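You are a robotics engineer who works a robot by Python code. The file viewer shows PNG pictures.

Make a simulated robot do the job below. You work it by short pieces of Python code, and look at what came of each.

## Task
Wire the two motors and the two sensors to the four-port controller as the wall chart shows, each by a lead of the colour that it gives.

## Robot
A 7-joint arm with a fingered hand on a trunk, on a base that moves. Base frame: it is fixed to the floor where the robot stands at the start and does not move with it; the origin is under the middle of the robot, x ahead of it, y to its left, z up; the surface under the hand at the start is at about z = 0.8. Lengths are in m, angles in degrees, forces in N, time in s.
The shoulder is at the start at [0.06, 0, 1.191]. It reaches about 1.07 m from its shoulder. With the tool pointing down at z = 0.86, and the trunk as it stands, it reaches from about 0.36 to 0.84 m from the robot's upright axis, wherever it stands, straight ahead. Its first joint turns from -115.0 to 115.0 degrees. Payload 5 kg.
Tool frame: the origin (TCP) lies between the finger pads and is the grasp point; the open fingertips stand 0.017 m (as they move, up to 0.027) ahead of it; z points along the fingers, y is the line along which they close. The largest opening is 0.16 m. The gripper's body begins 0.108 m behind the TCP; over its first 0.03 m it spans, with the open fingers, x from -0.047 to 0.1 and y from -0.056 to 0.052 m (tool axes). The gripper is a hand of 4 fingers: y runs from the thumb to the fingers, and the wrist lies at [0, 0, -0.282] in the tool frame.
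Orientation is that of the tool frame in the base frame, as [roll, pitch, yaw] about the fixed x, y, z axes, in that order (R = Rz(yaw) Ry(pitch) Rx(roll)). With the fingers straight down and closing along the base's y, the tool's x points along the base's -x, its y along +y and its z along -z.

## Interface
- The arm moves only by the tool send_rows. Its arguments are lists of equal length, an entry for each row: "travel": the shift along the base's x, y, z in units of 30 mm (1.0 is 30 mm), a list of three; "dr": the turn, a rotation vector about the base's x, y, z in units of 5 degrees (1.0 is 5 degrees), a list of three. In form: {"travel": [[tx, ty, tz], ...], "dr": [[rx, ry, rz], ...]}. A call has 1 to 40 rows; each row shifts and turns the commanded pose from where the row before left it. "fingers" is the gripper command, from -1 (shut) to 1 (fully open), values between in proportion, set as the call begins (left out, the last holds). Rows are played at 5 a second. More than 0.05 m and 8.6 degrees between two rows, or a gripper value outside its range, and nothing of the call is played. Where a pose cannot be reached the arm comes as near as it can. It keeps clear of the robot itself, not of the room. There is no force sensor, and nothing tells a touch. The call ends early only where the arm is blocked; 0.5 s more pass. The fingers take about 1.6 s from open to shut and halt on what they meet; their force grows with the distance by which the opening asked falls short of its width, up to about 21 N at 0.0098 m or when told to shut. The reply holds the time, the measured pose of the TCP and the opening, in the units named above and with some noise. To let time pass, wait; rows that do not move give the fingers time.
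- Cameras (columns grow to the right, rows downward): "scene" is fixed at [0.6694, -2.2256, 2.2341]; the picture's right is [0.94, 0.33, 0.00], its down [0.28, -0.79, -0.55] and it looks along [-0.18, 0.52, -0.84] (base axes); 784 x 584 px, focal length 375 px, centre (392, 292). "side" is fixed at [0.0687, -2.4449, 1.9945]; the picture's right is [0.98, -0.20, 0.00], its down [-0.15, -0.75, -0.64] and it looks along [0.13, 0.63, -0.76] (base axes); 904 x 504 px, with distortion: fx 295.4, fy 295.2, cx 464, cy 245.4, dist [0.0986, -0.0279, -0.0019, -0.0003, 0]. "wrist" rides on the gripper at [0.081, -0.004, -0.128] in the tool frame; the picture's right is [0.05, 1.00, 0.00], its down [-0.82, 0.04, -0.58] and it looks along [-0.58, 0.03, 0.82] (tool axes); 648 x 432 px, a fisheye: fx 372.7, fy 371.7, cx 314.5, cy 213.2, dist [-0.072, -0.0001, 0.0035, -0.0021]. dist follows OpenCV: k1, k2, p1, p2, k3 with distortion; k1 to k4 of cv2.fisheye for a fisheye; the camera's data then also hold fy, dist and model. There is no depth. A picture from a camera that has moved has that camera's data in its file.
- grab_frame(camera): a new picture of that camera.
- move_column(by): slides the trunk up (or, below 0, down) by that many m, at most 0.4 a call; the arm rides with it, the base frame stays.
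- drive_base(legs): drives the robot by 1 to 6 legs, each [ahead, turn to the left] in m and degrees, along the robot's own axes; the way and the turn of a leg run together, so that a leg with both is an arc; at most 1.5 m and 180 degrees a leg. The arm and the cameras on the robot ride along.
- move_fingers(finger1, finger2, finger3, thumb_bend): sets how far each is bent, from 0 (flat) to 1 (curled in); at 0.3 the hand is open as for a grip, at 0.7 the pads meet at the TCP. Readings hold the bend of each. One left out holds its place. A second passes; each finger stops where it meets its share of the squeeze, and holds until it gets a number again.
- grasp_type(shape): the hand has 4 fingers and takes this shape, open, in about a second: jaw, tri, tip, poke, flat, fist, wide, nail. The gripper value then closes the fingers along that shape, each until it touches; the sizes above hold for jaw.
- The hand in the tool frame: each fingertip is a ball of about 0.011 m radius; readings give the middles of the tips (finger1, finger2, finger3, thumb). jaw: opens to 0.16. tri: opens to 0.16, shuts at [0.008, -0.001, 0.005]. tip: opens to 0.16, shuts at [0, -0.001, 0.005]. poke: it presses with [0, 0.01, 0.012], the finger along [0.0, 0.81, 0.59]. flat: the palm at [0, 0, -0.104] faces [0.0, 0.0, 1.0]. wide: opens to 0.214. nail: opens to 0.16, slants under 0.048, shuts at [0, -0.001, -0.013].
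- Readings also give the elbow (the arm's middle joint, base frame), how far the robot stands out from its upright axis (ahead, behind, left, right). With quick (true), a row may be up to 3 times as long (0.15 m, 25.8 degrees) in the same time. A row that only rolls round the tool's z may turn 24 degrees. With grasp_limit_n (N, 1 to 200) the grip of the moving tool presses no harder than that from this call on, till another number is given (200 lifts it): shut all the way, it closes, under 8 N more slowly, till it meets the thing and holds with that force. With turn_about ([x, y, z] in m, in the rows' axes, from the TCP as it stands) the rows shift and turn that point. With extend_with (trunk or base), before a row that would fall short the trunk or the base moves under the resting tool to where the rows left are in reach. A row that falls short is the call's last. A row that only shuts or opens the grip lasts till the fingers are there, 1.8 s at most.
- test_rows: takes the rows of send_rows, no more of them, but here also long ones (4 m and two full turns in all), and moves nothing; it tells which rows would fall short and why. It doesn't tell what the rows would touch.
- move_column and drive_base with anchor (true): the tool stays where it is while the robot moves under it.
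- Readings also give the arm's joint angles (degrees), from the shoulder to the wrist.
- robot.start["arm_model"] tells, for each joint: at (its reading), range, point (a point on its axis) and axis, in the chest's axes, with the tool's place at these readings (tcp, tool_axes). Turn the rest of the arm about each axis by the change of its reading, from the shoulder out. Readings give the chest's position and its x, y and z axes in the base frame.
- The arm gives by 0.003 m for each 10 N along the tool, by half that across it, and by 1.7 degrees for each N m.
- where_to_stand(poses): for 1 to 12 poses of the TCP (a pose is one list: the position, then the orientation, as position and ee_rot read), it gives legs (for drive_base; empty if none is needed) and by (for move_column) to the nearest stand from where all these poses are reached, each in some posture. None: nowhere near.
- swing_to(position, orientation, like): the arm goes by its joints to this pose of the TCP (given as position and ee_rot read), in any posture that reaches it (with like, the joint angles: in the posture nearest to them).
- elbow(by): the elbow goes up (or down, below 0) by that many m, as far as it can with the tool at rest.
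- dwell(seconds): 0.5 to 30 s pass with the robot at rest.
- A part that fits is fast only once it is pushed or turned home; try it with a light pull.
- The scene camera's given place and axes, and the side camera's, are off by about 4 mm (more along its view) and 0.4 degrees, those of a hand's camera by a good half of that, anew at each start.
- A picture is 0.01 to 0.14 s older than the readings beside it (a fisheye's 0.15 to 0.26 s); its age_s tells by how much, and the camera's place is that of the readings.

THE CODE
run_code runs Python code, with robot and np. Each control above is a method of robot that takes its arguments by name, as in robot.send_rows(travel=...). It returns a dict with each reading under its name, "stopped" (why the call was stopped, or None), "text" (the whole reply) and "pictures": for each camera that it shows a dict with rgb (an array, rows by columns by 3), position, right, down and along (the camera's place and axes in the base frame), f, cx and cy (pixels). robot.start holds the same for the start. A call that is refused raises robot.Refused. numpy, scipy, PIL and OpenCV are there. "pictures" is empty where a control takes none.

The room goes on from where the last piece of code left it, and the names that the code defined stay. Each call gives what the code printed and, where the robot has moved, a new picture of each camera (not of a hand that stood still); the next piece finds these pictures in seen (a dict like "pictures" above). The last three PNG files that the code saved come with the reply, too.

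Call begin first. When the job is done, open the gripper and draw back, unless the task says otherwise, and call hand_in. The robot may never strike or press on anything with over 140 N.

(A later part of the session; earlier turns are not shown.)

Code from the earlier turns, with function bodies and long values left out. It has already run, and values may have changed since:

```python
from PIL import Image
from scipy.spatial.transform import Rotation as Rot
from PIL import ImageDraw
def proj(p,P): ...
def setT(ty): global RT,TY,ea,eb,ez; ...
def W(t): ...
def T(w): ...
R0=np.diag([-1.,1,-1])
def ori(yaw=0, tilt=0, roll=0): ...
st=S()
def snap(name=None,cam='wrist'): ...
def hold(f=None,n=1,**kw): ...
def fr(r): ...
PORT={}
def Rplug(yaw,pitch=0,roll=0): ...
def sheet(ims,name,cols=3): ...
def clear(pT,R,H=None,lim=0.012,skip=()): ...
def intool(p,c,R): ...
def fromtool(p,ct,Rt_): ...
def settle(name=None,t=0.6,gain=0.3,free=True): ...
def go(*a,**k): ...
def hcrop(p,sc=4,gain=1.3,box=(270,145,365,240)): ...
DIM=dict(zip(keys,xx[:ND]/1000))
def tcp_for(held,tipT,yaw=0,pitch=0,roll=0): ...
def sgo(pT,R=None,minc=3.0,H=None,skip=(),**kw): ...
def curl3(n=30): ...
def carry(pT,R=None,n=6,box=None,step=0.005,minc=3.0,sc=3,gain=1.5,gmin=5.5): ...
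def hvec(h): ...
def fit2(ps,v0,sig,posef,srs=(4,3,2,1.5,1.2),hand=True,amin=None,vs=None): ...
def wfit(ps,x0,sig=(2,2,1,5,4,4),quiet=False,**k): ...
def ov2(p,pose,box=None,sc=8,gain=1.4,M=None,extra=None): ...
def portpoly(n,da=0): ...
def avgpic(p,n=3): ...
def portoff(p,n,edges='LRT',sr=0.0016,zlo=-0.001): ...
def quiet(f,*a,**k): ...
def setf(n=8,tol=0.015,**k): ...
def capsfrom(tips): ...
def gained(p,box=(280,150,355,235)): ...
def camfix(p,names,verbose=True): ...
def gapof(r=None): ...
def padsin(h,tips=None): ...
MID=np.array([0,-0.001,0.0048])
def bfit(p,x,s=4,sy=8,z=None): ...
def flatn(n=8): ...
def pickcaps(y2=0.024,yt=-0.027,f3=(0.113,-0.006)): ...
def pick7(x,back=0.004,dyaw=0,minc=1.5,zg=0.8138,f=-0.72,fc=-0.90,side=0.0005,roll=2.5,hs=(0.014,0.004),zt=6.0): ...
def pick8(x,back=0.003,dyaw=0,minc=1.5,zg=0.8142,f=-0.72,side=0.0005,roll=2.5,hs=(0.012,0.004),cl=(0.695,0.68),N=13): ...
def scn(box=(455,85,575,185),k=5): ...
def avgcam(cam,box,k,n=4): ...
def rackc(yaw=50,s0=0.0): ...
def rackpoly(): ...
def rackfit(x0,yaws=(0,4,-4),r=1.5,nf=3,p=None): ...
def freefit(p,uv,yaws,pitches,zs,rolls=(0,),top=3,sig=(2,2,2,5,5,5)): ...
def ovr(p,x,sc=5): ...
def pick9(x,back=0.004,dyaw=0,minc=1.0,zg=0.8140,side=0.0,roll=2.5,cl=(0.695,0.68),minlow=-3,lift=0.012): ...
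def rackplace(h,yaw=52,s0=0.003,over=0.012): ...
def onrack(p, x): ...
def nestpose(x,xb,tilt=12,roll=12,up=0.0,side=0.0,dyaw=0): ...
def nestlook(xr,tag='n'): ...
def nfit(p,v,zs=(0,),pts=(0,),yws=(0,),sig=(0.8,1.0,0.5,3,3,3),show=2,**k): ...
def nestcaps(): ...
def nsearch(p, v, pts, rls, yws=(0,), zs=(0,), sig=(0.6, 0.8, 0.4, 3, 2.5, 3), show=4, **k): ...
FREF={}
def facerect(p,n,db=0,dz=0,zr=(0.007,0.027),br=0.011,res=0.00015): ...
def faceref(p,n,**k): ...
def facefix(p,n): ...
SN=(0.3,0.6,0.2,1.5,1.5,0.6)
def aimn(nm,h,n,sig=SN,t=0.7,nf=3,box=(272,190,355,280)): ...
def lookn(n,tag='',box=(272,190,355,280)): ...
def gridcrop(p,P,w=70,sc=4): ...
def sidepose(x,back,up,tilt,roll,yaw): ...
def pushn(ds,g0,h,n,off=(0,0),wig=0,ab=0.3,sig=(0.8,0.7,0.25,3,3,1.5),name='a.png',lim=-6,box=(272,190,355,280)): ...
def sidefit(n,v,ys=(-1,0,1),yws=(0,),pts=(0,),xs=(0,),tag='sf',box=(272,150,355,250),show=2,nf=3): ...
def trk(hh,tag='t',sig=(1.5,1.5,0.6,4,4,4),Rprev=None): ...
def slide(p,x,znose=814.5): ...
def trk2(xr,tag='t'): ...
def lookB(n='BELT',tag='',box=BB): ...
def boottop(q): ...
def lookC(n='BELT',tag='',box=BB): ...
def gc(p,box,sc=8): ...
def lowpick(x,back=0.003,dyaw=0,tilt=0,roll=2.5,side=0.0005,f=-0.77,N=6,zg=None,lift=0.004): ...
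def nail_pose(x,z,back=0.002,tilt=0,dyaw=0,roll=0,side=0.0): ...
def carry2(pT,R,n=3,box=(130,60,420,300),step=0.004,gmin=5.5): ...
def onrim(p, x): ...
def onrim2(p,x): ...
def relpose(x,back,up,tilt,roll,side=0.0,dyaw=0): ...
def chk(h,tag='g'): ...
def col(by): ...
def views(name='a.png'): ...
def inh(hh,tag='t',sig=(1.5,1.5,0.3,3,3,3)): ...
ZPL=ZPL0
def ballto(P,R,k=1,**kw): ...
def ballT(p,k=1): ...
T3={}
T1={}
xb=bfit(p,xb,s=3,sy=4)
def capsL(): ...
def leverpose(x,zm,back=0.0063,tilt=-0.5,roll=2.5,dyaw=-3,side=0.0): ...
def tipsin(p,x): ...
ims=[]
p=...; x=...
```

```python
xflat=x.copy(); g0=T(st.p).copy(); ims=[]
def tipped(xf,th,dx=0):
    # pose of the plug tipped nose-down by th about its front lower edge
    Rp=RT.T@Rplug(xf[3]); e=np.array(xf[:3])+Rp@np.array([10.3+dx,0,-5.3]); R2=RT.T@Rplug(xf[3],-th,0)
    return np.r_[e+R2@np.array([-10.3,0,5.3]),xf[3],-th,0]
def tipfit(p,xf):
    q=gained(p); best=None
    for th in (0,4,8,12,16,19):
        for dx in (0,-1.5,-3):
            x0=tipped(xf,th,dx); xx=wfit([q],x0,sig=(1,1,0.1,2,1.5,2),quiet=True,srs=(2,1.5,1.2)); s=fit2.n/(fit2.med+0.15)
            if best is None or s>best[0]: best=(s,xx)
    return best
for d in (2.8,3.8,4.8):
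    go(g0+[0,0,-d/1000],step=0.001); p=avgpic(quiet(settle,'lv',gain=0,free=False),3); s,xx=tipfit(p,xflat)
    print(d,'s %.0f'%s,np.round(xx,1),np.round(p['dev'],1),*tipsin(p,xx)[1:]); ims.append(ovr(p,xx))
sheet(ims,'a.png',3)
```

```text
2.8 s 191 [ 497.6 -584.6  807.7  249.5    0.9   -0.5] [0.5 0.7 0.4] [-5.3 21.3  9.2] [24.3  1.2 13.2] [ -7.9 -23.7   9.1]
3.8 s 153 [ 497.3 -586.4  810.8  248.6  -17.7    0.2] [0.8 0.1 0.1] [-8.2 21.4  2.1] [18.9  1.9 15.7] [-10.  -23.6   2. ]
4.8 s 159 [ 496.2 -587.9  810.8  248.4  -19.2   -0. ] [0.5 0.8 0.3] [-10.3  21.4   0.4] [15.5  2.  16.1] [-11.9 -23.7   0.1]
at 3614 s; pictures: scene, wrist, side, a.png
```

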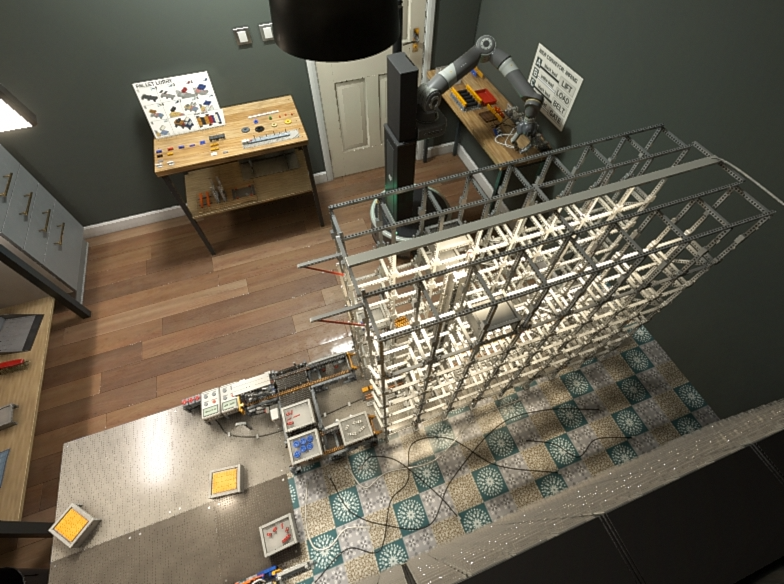

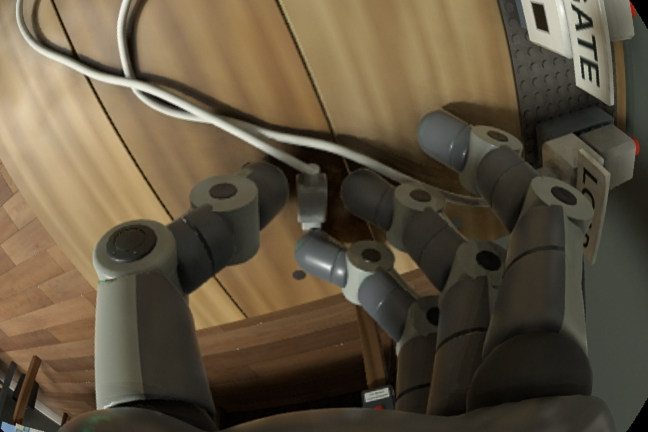

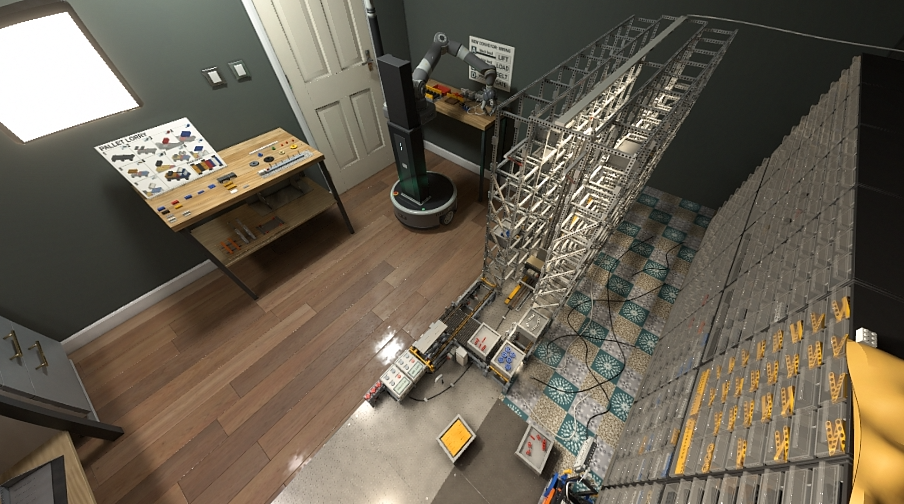

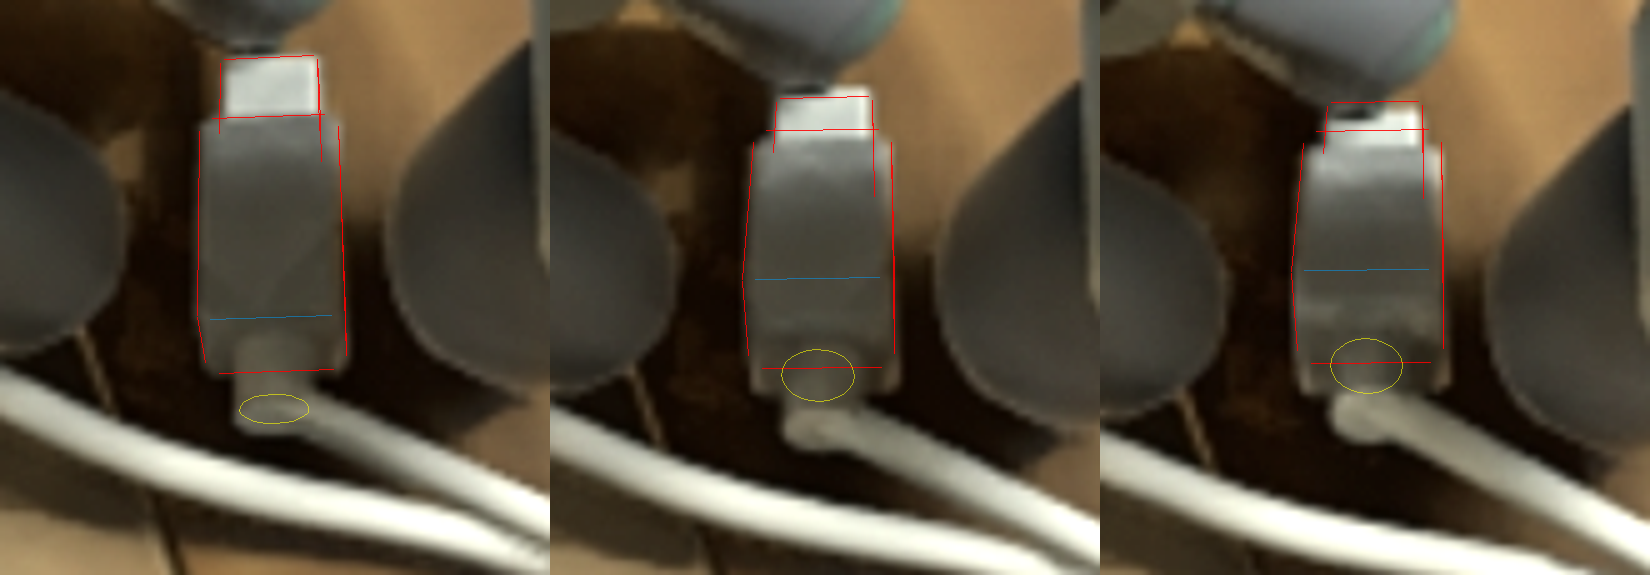

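```python
pL=p
c=proj(p,W(xx[:3]/1000)).astype(int); print(c)
def edges(p,x):
    Rp=Rplug(*x[3:]); c=W(np.array(x[:3])/1000); L=DIM['L']/2; H=DIM['H']/2
    return [round(float(proj(p,c+Rp@np.array(v))[1]),1) for v in ([L-0.0003,0,H-0.0003],[-L+0.0003,0,H-0.0003],[-L+0.0003,0,-H+0.0003],[-L-0.0075,0,0],[L+DIM['l'],0,0.0031])]
for th in (0,6,9,12,15,18):
    for dx in (0,-1.5,-3): print(th,dx,edges(p,tipped(xflat,th,dx)))
q=p.copy(); x0,y0,x1,y1=290,155,335,240
a=p['rgb'][y0:y1,x0:x1].astype(float); a=np.clip((a/110)**0.8*255,0,255).astype(np.uint8)
im=Image.fromarray(a).resize(((x1-x0)*10,(y1-y0)*10),Image.BICUBIC); d=ImageDraw.Draw(im)
for y in range(y0,y1,5): d.line([(0,(y-y0+0.5)*10),(20,(y-y0+0.5)*10)],fill=(255,0,0)); d.text((22,(y-y0+0.5)*10-5),str(y),fill=(255,0,0))
im.save('a.png')
```

```text
[311 202]
0 0 [220.0, 180.0, 168.5, 158.3, 231.6]
0 -1.5 [217.3, 177.0, 165.6, 155.2, 229.1]
0 -3 [214.6, 173.9, 162.6, 152.0, 226.6]
6 0 [221.8, 185.0, 171.0, 162.9, 231.7]
6 -1.5 [219.2, 181.9, 168.1, 159.7, 229.3]
6 -3 [216.5, 178.9, 165.1, 156.6, 226.7]
9 0 [222.6, 187.6, 172.5, 165.5, 231.7]
9 -1.5 [220.0, 184.6, 169.5, 162.3, 229.2]
9 -3 [217.4, 181.5, 166.5, 159.1, 226.7]
12 0 [223.4, 190.3, 174.0, 168.2, 231.6]
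12 -1.5 [220.8, 187.3, 171.1, 165.0, 229.1]
12 -3 [218.2, 184.2, 168.1, 161.8, 226.7]
15 0 [224.2, 193.1, 175.7, 171.1, 231.4]
15 -1.5 [221.6, 190.0, 172.7, 167.9, 229.0]
15 -3 [218.9, 187.0, 169.7, 164.7, 226.5]
18 0 [224.9, 195.9, 177.5, 174.1, 231.2]
18 -1.5 [222.3, 192.9, 174.5, 170.9, 228.8]
18 -3 [219.6, 189.8, 171.5, 167.7, 226.3]
at 3614 s; pictures: a.png
```

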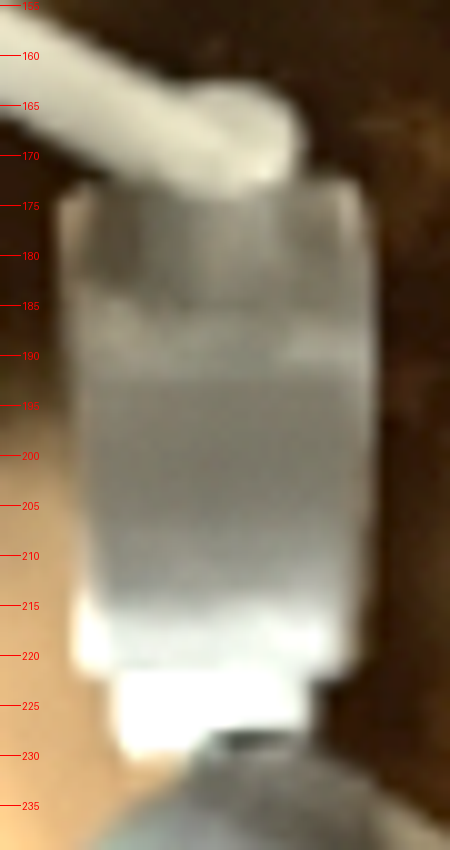

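```python
xt=tipped(xflat,15,-1.3); xt=wfit([gained(pL)],xt,sig=(0.6,0.2,0.1,2,0.5,1),srs=(1.5,1.2))
print(*tipsin(pL,xt)); h0=intool(pL,W(xt[:3]/1000),Rplug(*xt[3:])); print(np.round(hvec(h0),1))
pd=tipsin(pL,xt); zm=(pd[1][2]+pd[3][2])/2; xm=(pd[1][0]+pd[3][0])/2
ims=[ovr(pL,xt)]
if zm<3.2 and -9.5<xm<-5:
    hold(None,1,grasp_limit_n=9); print(st.last['bend'])
    st.last=robot.move_fingers(finger2=0.76,thumb_bend=0.76); fr(st.last); print(gapof())
    p=avgpic(quiet(settle,'lv',gain=0,free=False),3); fr(st.last); ims.append(ovr(p,xt))
sheet(ims,'a.png',2)
```

```text
world abz,yaw,pitch,roll [ 497.03 -585.98  810.22  248.47  -15.2    -0.09] sd [0.06 0.11 0.1  0.27 0.37 0.56] n 51 med 0.22
[-36.7  53.5  -2.6] [-8.3 21.4  2.2] [18.5  1.9 16.1] [-10.1 -23.7   2. ]
[ -7.9  -1.   10.  -14.9   1.5  -2.9]
[0.5, 0.65, 0.74, 0.65]
w 0.0577 bend [0.5, 0.67, 0.74, 0.68] tips [[0.0303, 0.0513, 0.0053], [-0.0004, 0.017, 0.0048], [-0.0298, 0.0022, -0.0007], [0.0006, -0.015, 0.0032]] None
8.0
w 0.0577 bend [0.5, 0.67, 0.74, 0.68] tips [[0.0303, 0.0513, 0.0053], [-0.0004, 0.017, 0.0048], [-0.0303, 0.0011, -0.0004], [0.0006, -0.015, 0.0032]] None
at 3616 s; pictures: scene, wrist, side, a.png
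```

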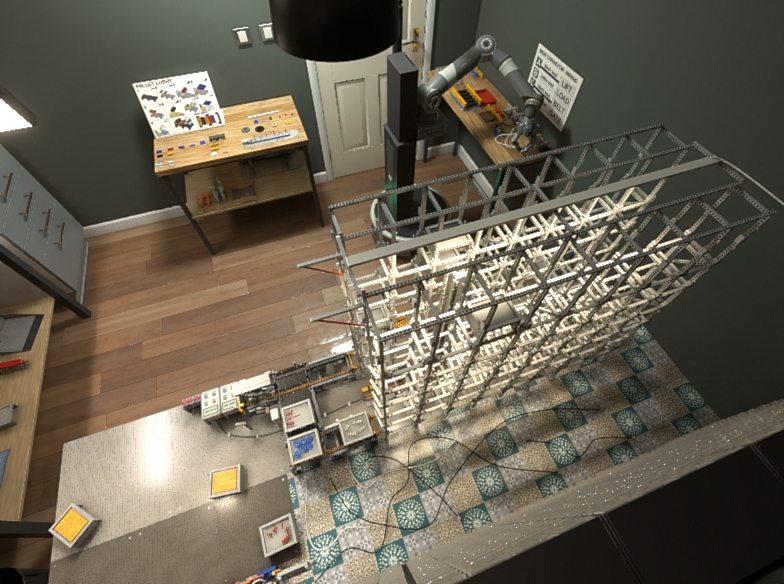

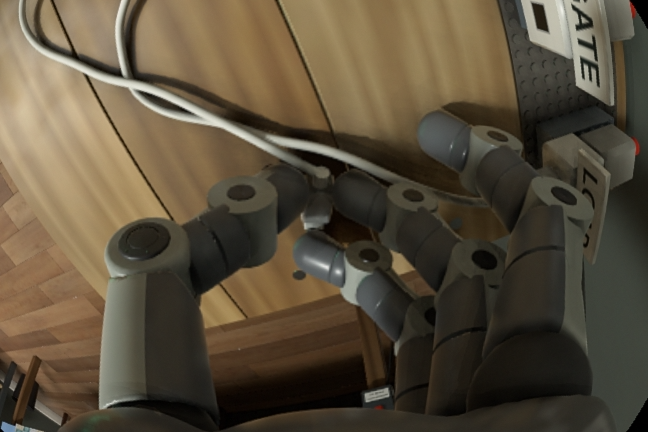

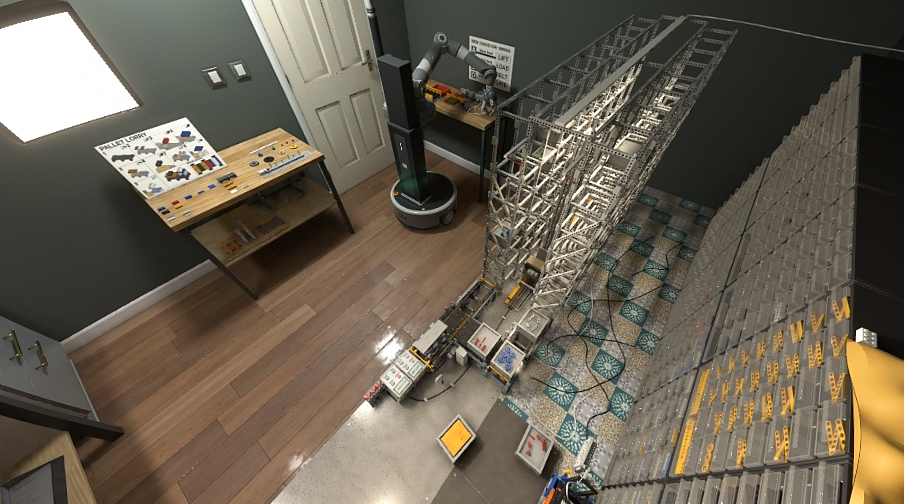

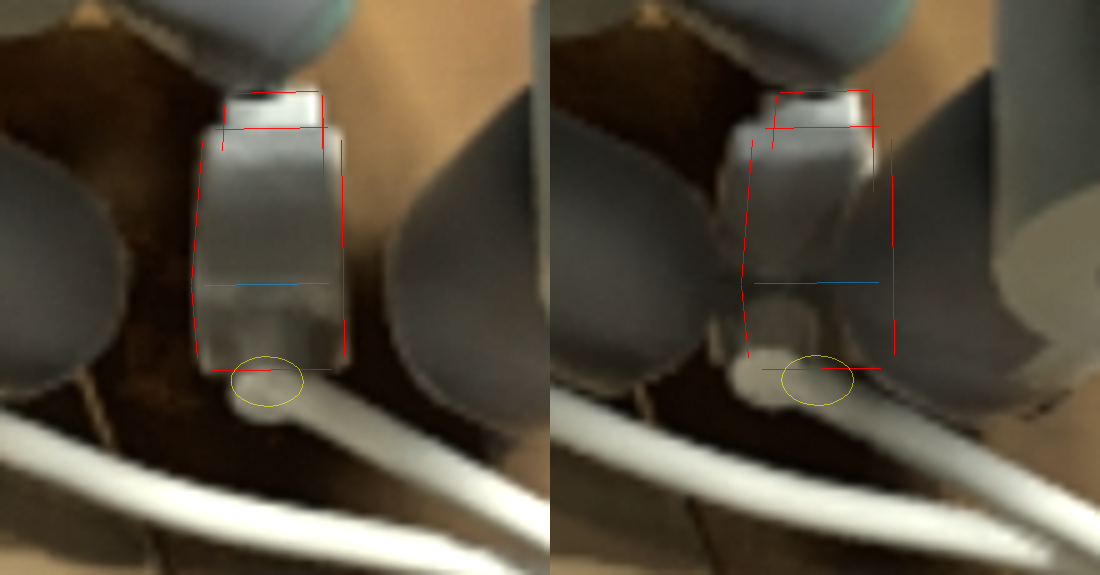

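```python
q=gained(p); res=[]
for dy in (0,1.5,3):
  for dyw in (0,-4,-8):
    for th in (13,16,19):
      for rl in (0,):
        x0=tipped(xflat,th,-1.3); x0[:3]+=RT.T@Rplug(xflat[3])@np.array([0,dy,0]); x0[3]+=dyw; x0[5]=rl
        xx=wfit([q],x0,sig=(1,1,0.2,3,1.5,4),quiet=True,srs=(2,1.5,1.2)); res.append((fit2.n/(fit2.med+0.15),xx))
res.sort(key=lambda r:-r[0])
for s,xx in res[:4]: print('%.0f'%s,np.round(xx,1),*tipsin(p,xx)[1:])
def raw(p,box=(285,150,345,240),sc=10,g=110):
    x0,y0,x1,y1=box; a=p['rgb'][y0:y1,x0:x1].astype(float); a=np.clip((a/g)**0.8*255,0,255).astype(np.uint8)
    im=Image.fromarray(a).resize(((x1-x0)*sc,(y1-y0)*sc),Image.BICUBIC); d=ImageDraw.Draw(im)
    for y in range((y0//5+1)*5,y1,5): d.line([(0,(y-y0+0.5)*sc),(15,(y-y0+0.5)*sc)],fill=(255,0,0)); d.text((17,(y-y0+0.5)*sc-5),str(y),fill=(255,0,0))
    for x_ in range((x0//5+1)*5,x1,5): d.line([((x_-x0+0.5)*sc,0),((x_-x0+0.5)*sc,10)],fill=(255,0,0)); d.text(((x_-x0+0.5)*sc-8,12),str(x_),fill=(255,0,0))
    return im
sheet([ovr(p,res[0][1],sc=7),raw(p)],'a.png',2)
```

```text
97 [ 499.2 -587.3  810.4  244.2  -17.3   -3.3] [-9.7 14.8  3.8] [18.1 -1.  16.2] [ -9.6 -17.2   2.3]
96 [ 499.9 -586.8  810.8  247.2  -19.5    1.7] [-8.2 15.1  2.3] [18.3 -1.1 16.8] [ -9.8 -16.9   3. ]
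95 [ 499.6 -587.4  810.4  247.1  -17.2    0.5] [-8.9 15.   3.1] [18.1 -1.4 16.1] [-10.4 -17.    3.2]
90 [ 499.2 -587.   810.8  244.3  -17.6   -3.6] [-9.3 15.   3.5] [18.4 -0.9 15.9] [ -9.3 -17.    1.9]
at 3616 s; pictures: a.png
```

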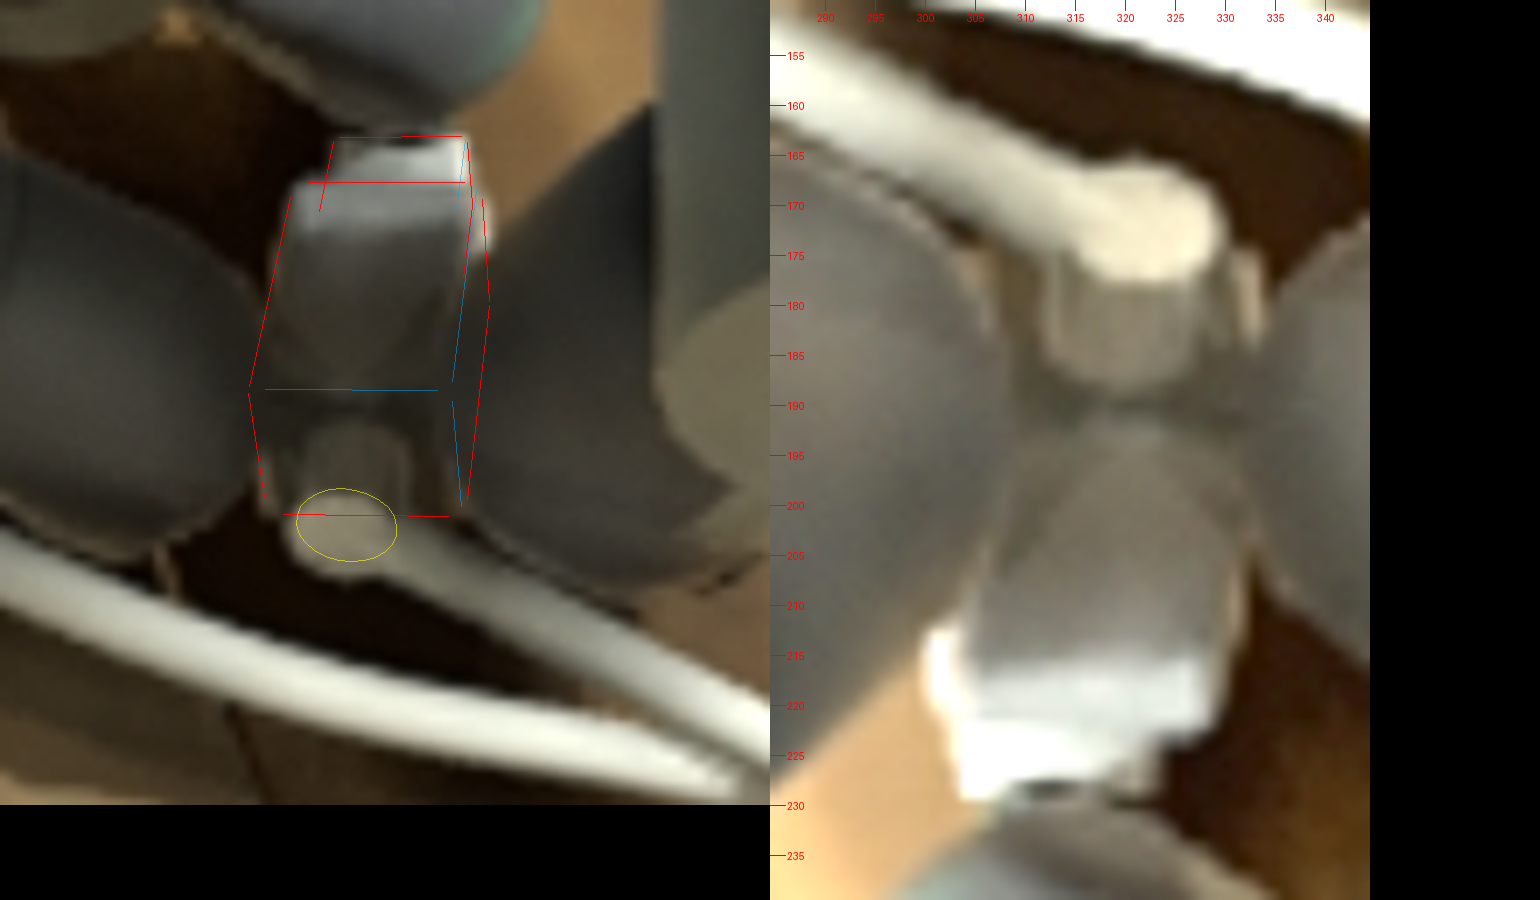

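```python
xx=res[0][1]; h0=intool(p,W(xx[:3]/1000),Rplug(*xx[3:])); print(np.round(hvec(h0),1))
BH=(275,140,355,250); ims=[]
go(T(st.p)+[0,0,0.0025],step=0.001); fr(st.last); ims.append(hcrop(gained(snap()),4,1.0,BH))
st.last=robot.move_fingers(finger3=0.82); fr(st.last); ims.append(hcrop(gained(snap()),4,1.0,BH))
curl3(); print(gapof()); ims.append(hcrop(gained(snap()),4,1.0,BH))
go(T(st.p)+[0,0,0.005],step=0.0015); print(gapof())
h1=inh(h0); ims.append(inh.im.resize((440,460))); print(*padsin(h1))
sheet(ims,'a.png',4)
```

```text
[ -8.3   1.5   9.8 -16.8  -2.6  -4.9]
w 0.0577 bend [0.5, 0.67, 0.74, 0.68] tips [[0.0303, 0.0513, 0.0053], [-0.0004, 0.017, 0.0048], [-0.0303, 0.0011, -0.0004], [0.0006, -0.015, 0.0032]] None
w 0.0577 bend [0.5, 0.67, 0.78, 0.68] tips [[0.0303, 0.0513, 0.0053], [-0.0004, 0.017, 0.0048], [-0.0299, -0.0065, -0.0046], [0.0006, -0.015, 0.0032]] None
w 0.0577 bend [0.5, 0.67, 1.0, 0.68] tips [[0.0303, 0.0513, 0.0053], [-0.0004, 0.017, 0.0048], [-0.0301, -0.0249, -0.0521], [0.0006, -0.015, 0.0032]] None
8.0
8.0
s 108 h [ -8.1   1.9   9.9 -16.1  -3.3  -3.9] mid [-9.  -3.6  2.4] x [ 500.1 -587.8  817.1 -116.5  -16.5   -2.6] dev [ 1.   0.2 -0.6]
[-9.6 14.4  3.7] [ -9.2 -17.7   2.8]
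at 3628 s; pictures: scene, wrist, side, a.png
```

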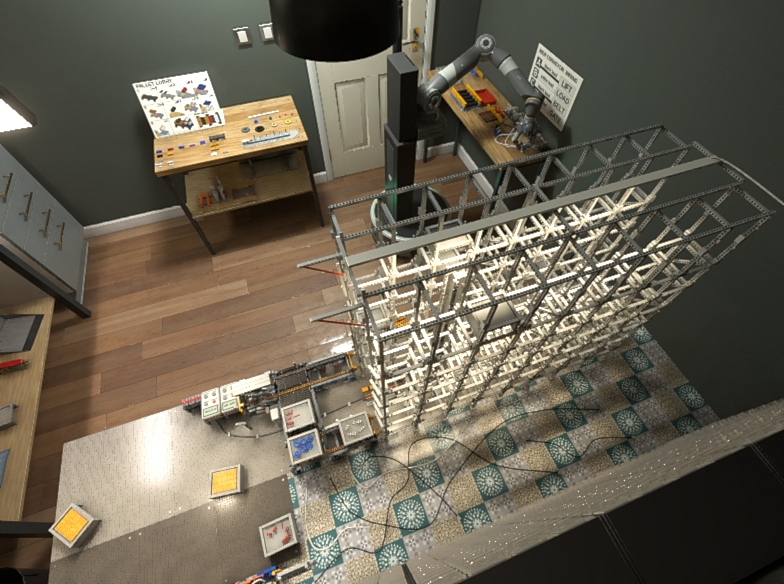

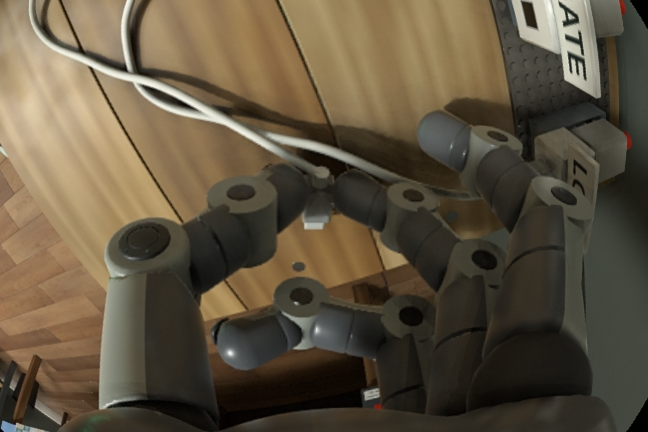

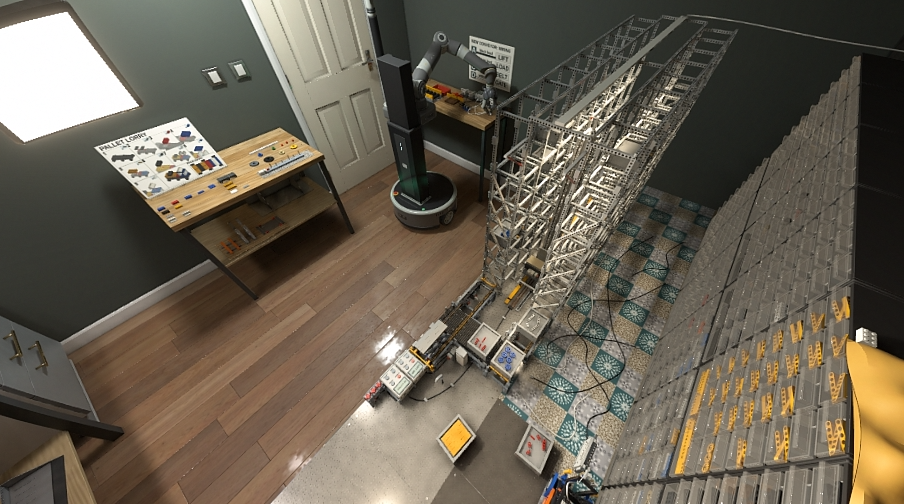

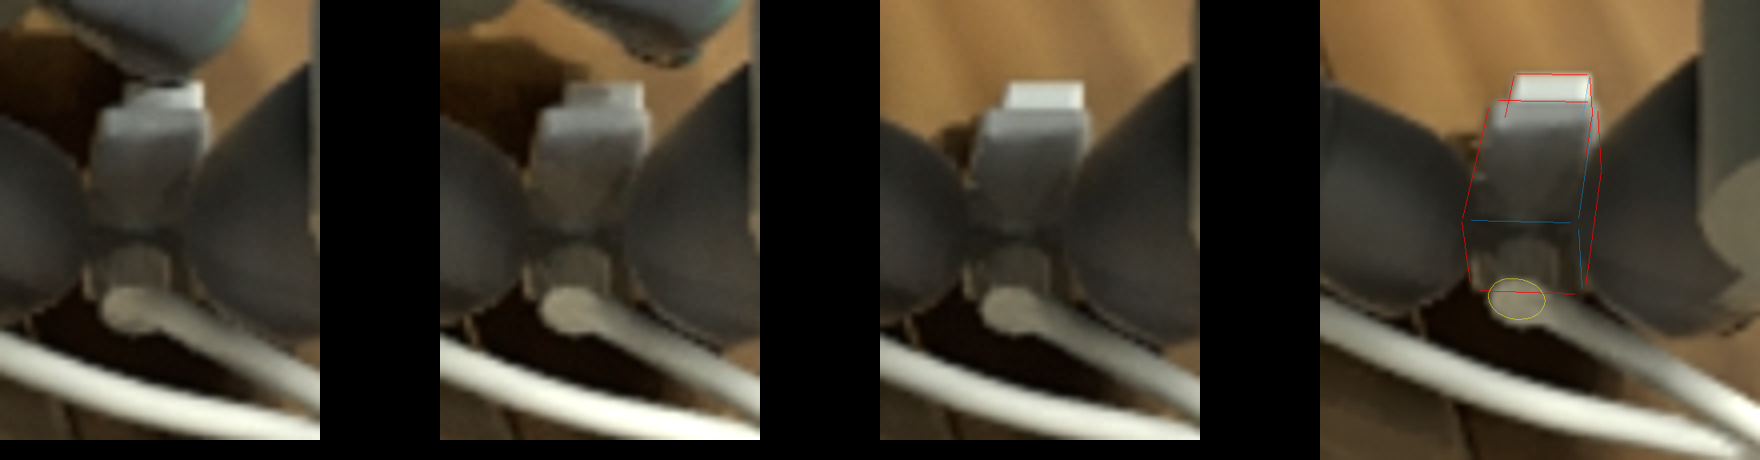

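```python
BH=(275,140,355,250)
ims=carry([0.496,-0.574,0.853],n=2,box=BH,sc=3,gain=1.6,step=0.004,gmin=6.5,minc=1)
if carry.ok: ims+=carry([0.503,-0.548,0.853],ori(-55,5,2),n=3,box=BH,sc=3,gain=1.6,step=0.004,gmin=6.5)
if carry.ok: ims+=carry([0.525,-0.528,0.850],ori(0,14,2),n=3,box=BH,sc=3,gain=1.6,step=0.004,gmin=6.5)
sheet(ims,'a.png',8)
```

```text
gaps [np.float64(8.0), np.float64(8.0)] [-0.0004  0.017   0.0048] [ 0.0006 -0.015   0.0032]
gaps [np.float64(8.0), np.float64(8.0), np.float64(8.0)] [-0.0004  0.017   0.0048] [ 0.0006 -0.015   0.0032]
gaps [np.float64(8.0), np.float64(8.0), np.float64(8.0)] [-0.0004  0.017   0.0048] [ 0.0006 -0.015   0.0032]
at 3645 s; pictures: scene, wrist, side, a.png
```

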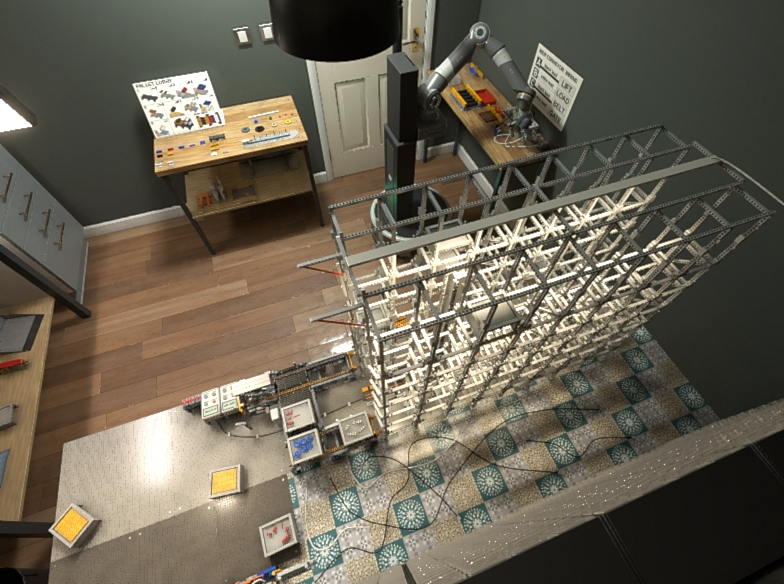

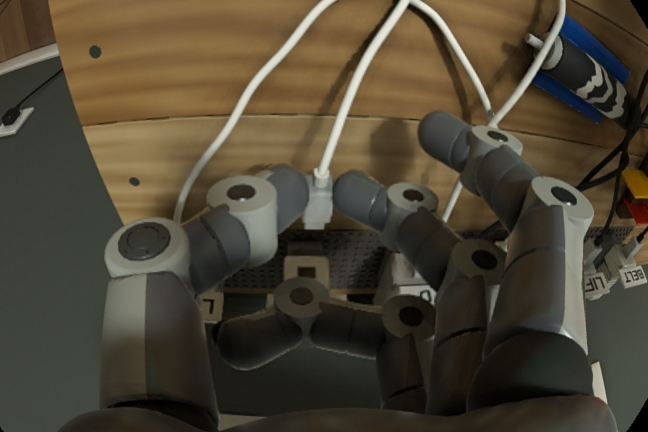

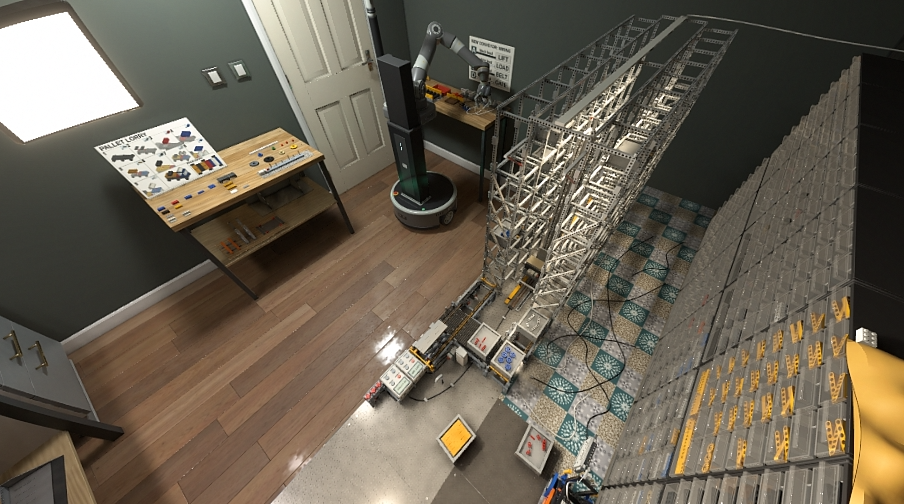

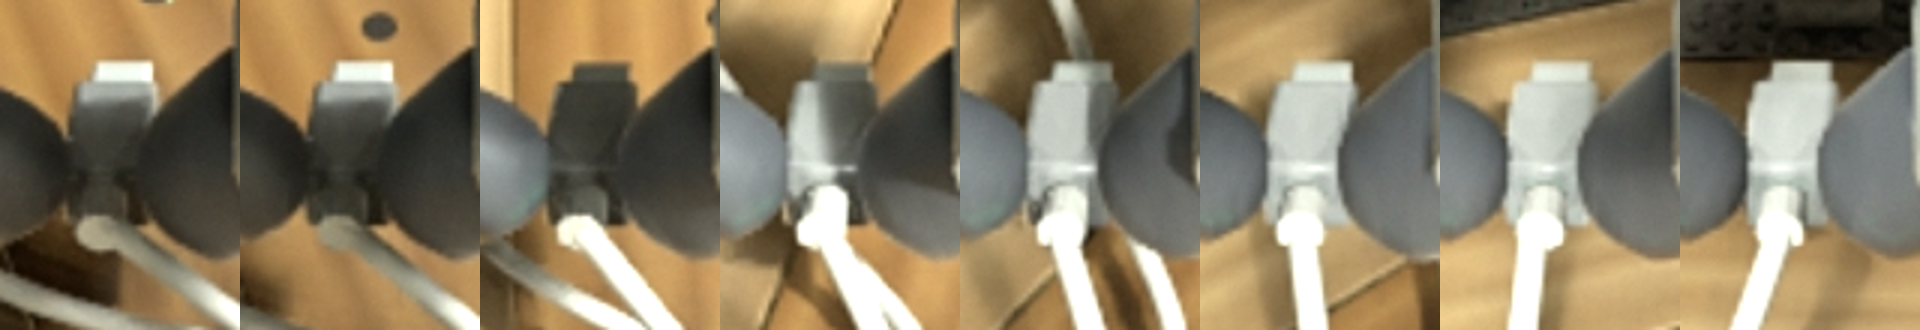

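```python
quiet(setf,n=14,tol=0.02,finger1=0.0); fr(st.last)
h2=chk(h1); ims=[chk.im]
g,Rg=tcp_for(h2,PORT['GATE']+[-0.025,0,0.0]); print(np.round(g,4),np.round(Rot.from_matrix(RT.T@Rg@R0.T).as_euler('ZXY',degrees=True),1))
gf,_=tcp_for(h2,PORT['GATE']+[0.008,0,0.0]); print(clear(gf,Rg,capsfrom(st.last['fingertips'])))
carry(g,Rg,n=2,box=BH,gmin=6.5)
p=avgpic(quiet(settle,'fr'),4); q=gained(p)
ims.append(ov2(q,fromtool(p,*h2),box=(265,160,365,300),sc=5,gain=1.0,extra=[portpoly('GATE')])); sheet(ims,'a.png',2)
```

```text
w 0.1126 bend [0.14, 0.67, 1.0, 0.68] tips [[0.0297, 0.1096, -0.0021], [-0.0004, 0.017, 0.0048], [-0.0301, -0.0249, -0.0521], [0.0006, -0.015, 0.0032]] None
[ 0.524 -0.527  0.851] h [ -7.9   1.7   9.9 -15.5  -2.3  -4.8] [-9.2 14.6  4.1] [ -9.3 -17.4   2.7] s 115 8.0
[ 0.5521 -0.5289  0.8444] [  2.3   4.8 -15.7]
{'f2/GATE': 9.6, 'th/GATE': 7.1, 'f3/GATElab': 5.0, 'th/GATElab': 9.7}
gaps [np.float64(8.0), np.float64(8.0)] [-0.0004  0.017   0.0048] [ 0.0006 -0.015   0.0032]
at 3661 s; pictures: scene, wrist, side, a.png
```

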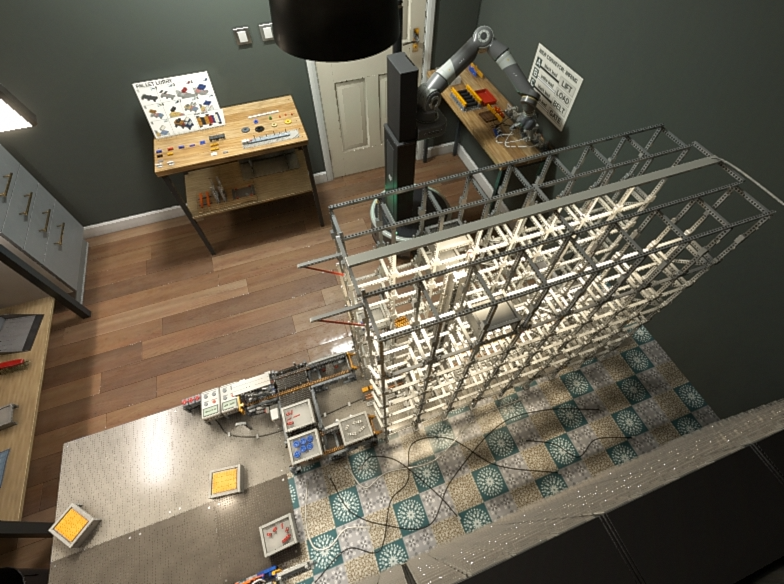

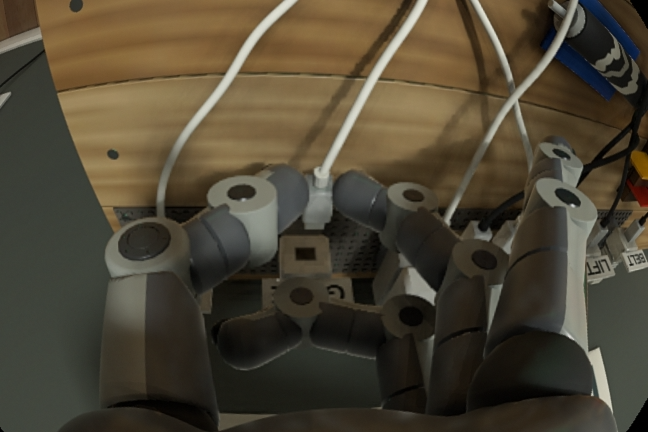

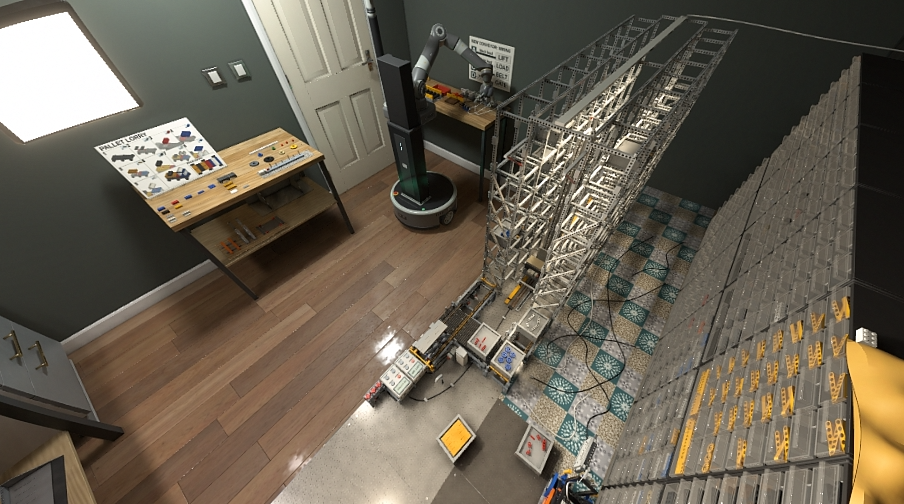

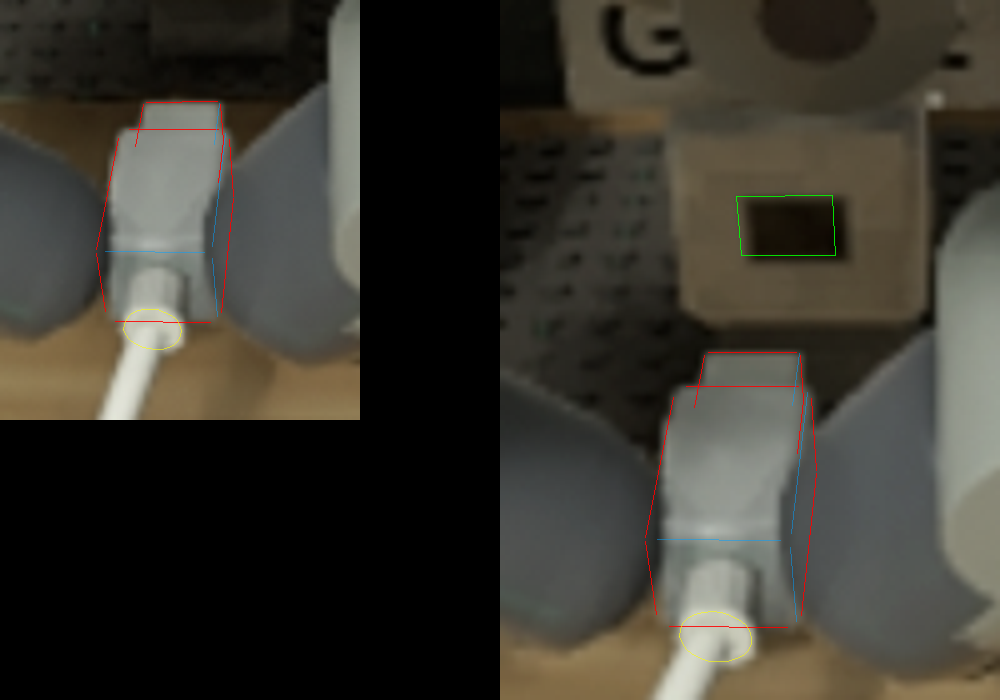

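```python
camfix(p,('GATE',)); print(portoff(p,'GATE','LRTB'))
e=T(p['tcp']-st.p)
g,Rg=tcp_for(h2,PORT['GATE']+[-0.0145,0,0.0]); sgo(g-e,Rg,step=0.003)
p=avgpic(quiet(settle,'fr',gain=0),5); q=gained(p)
faceref(q,'GATE',zr=(0.006,0.027),br=0.0165); print(portoff(q,'GATE','LRTB'))
ref=FREF['GATE'][0]; im2=Image.fromarray(np.clip(128+ref*250,0,255).astype(np.uint8)).resize((660,420))
sheet([ov2(q,fromtool(q,*h2),box=(265,160,365,300),sc=5,gain=1.0,extra=[portpoly('GATE')]),im2],'a.png',2)
```

```text
cam shift [0.68 0.02 1.06] true-cmd [-1.52  1.4   0.95] ['GATE']
{'L': (0.23, 97), 'R': (-0.25, 108), 'T': (0.12, 94), 'B': (-0.42, 94)}
   cam shift [ 0.18 -0.18  0.23] true-cmd [-0.82  0.96  1.15] ['GATE']
{'L': (0.17, 97), 'R': (-0.16, 91), 'T': (0.19, 89), 'B': (-0.23, 81)}
at 3663 s; pictures: scene, wrist, side, a.png
```

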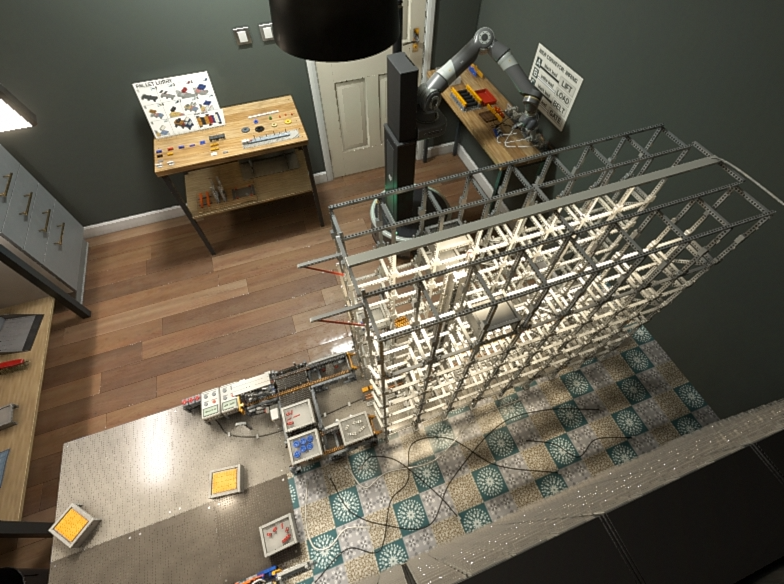

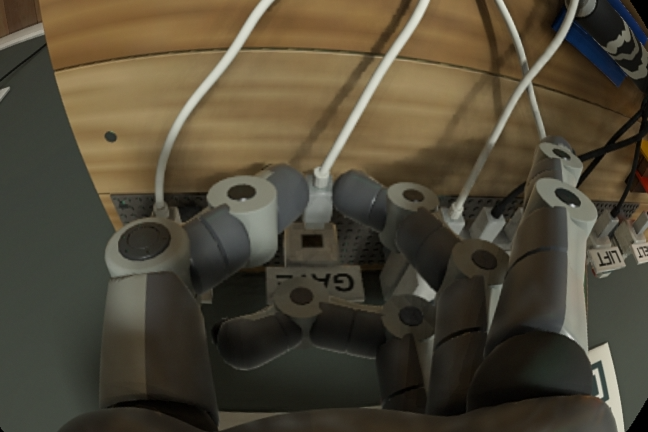

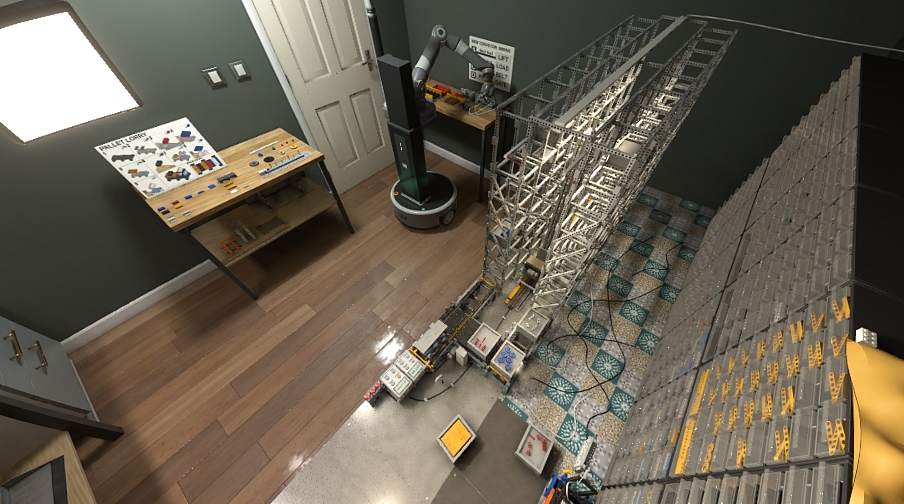

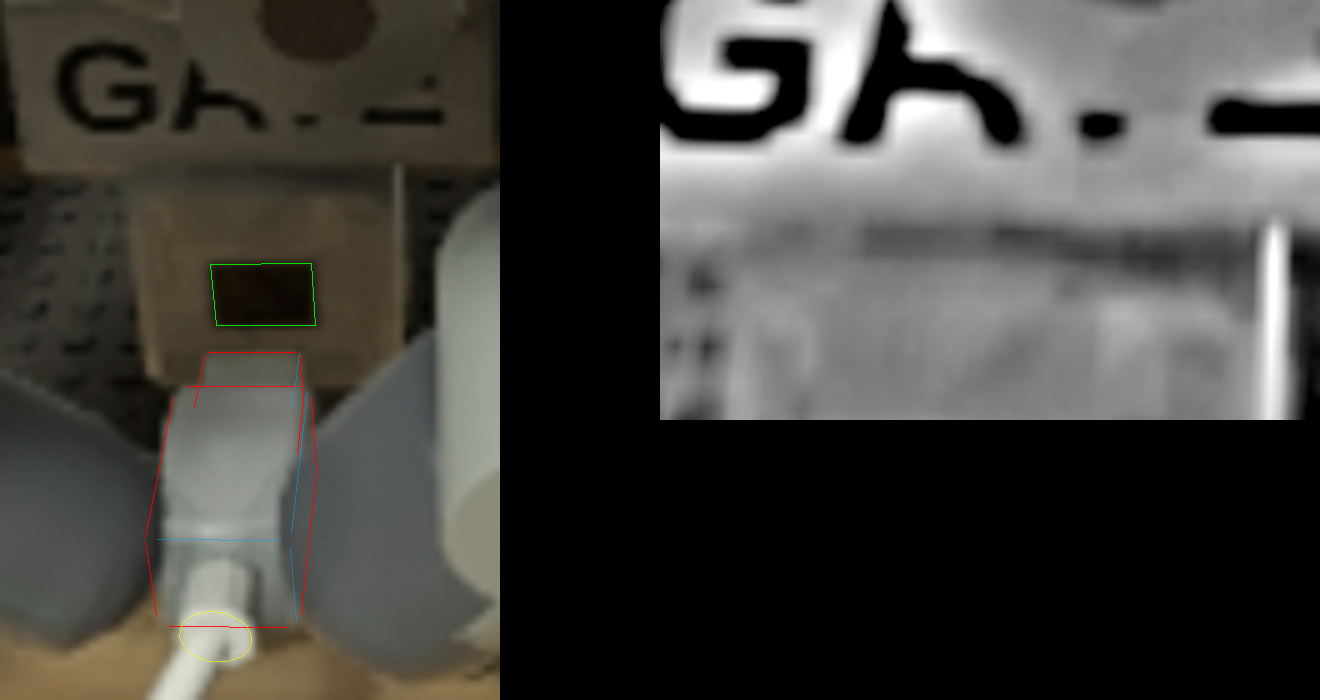

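```python
print(SN)
BG=(272,160,360,275); ims=[]; h=h2
e=np.array([-0.0008,0.001,0.0011])
g,Rg=tcp_for(h,PORT['GATE']+[-0.007,0,0.0]); sgo(g-e,Rg,step=0.002)
p,hh,tip=aimn('a7',h,'GATE',sig=(0.6,0.6,0.15,2,2,1.5),box=BG); ims.append(aimn.im); print(facefix.s)
FREF['GATE']=(facerect(p,'GATE',zr=(0.010,0.032),br=0.019),dict(zr=(0.010,0.032),br=0.019))
go(T(st.p)+(np.array([-3,0,0])-tip)/1000,step=0.0015)
p,hh,tip=aimn('a3',h,'GATE',sig=(0.6,0.6,0.15,2,2,1.5),box=BG); ims+=[aimn.im,aimn.raw]; print(facefix.s)
sheet(ims,'a.png',3)
```

```text
(0.3, 0.6, 0.2, 1.5, 1.5, 0.6)
a7 give [-1.4  1.5  0.8] h [ -7.9   1.7   9.9 -15.5  -2.4  -5.2] tip [-7.64  0.51 -0.47] ypr [-0.  -0.3 -0.7] q 0.76 d 32.0
[0.00085887 1.0307204  0.23796328]
a3 give [-1.3  1.6  0.8] h [ -7.9   1.8   9.9 -15.6  -2.5  -5. ] tip [-2.87  0.05 -0.01] ypr [-0.1 -0.4 -0.4] q 0.83 d 32.0
[0.03025418 0.0761388  0.06404645]
at 3667 s; pictures: scene, wrist, side, a.png
```

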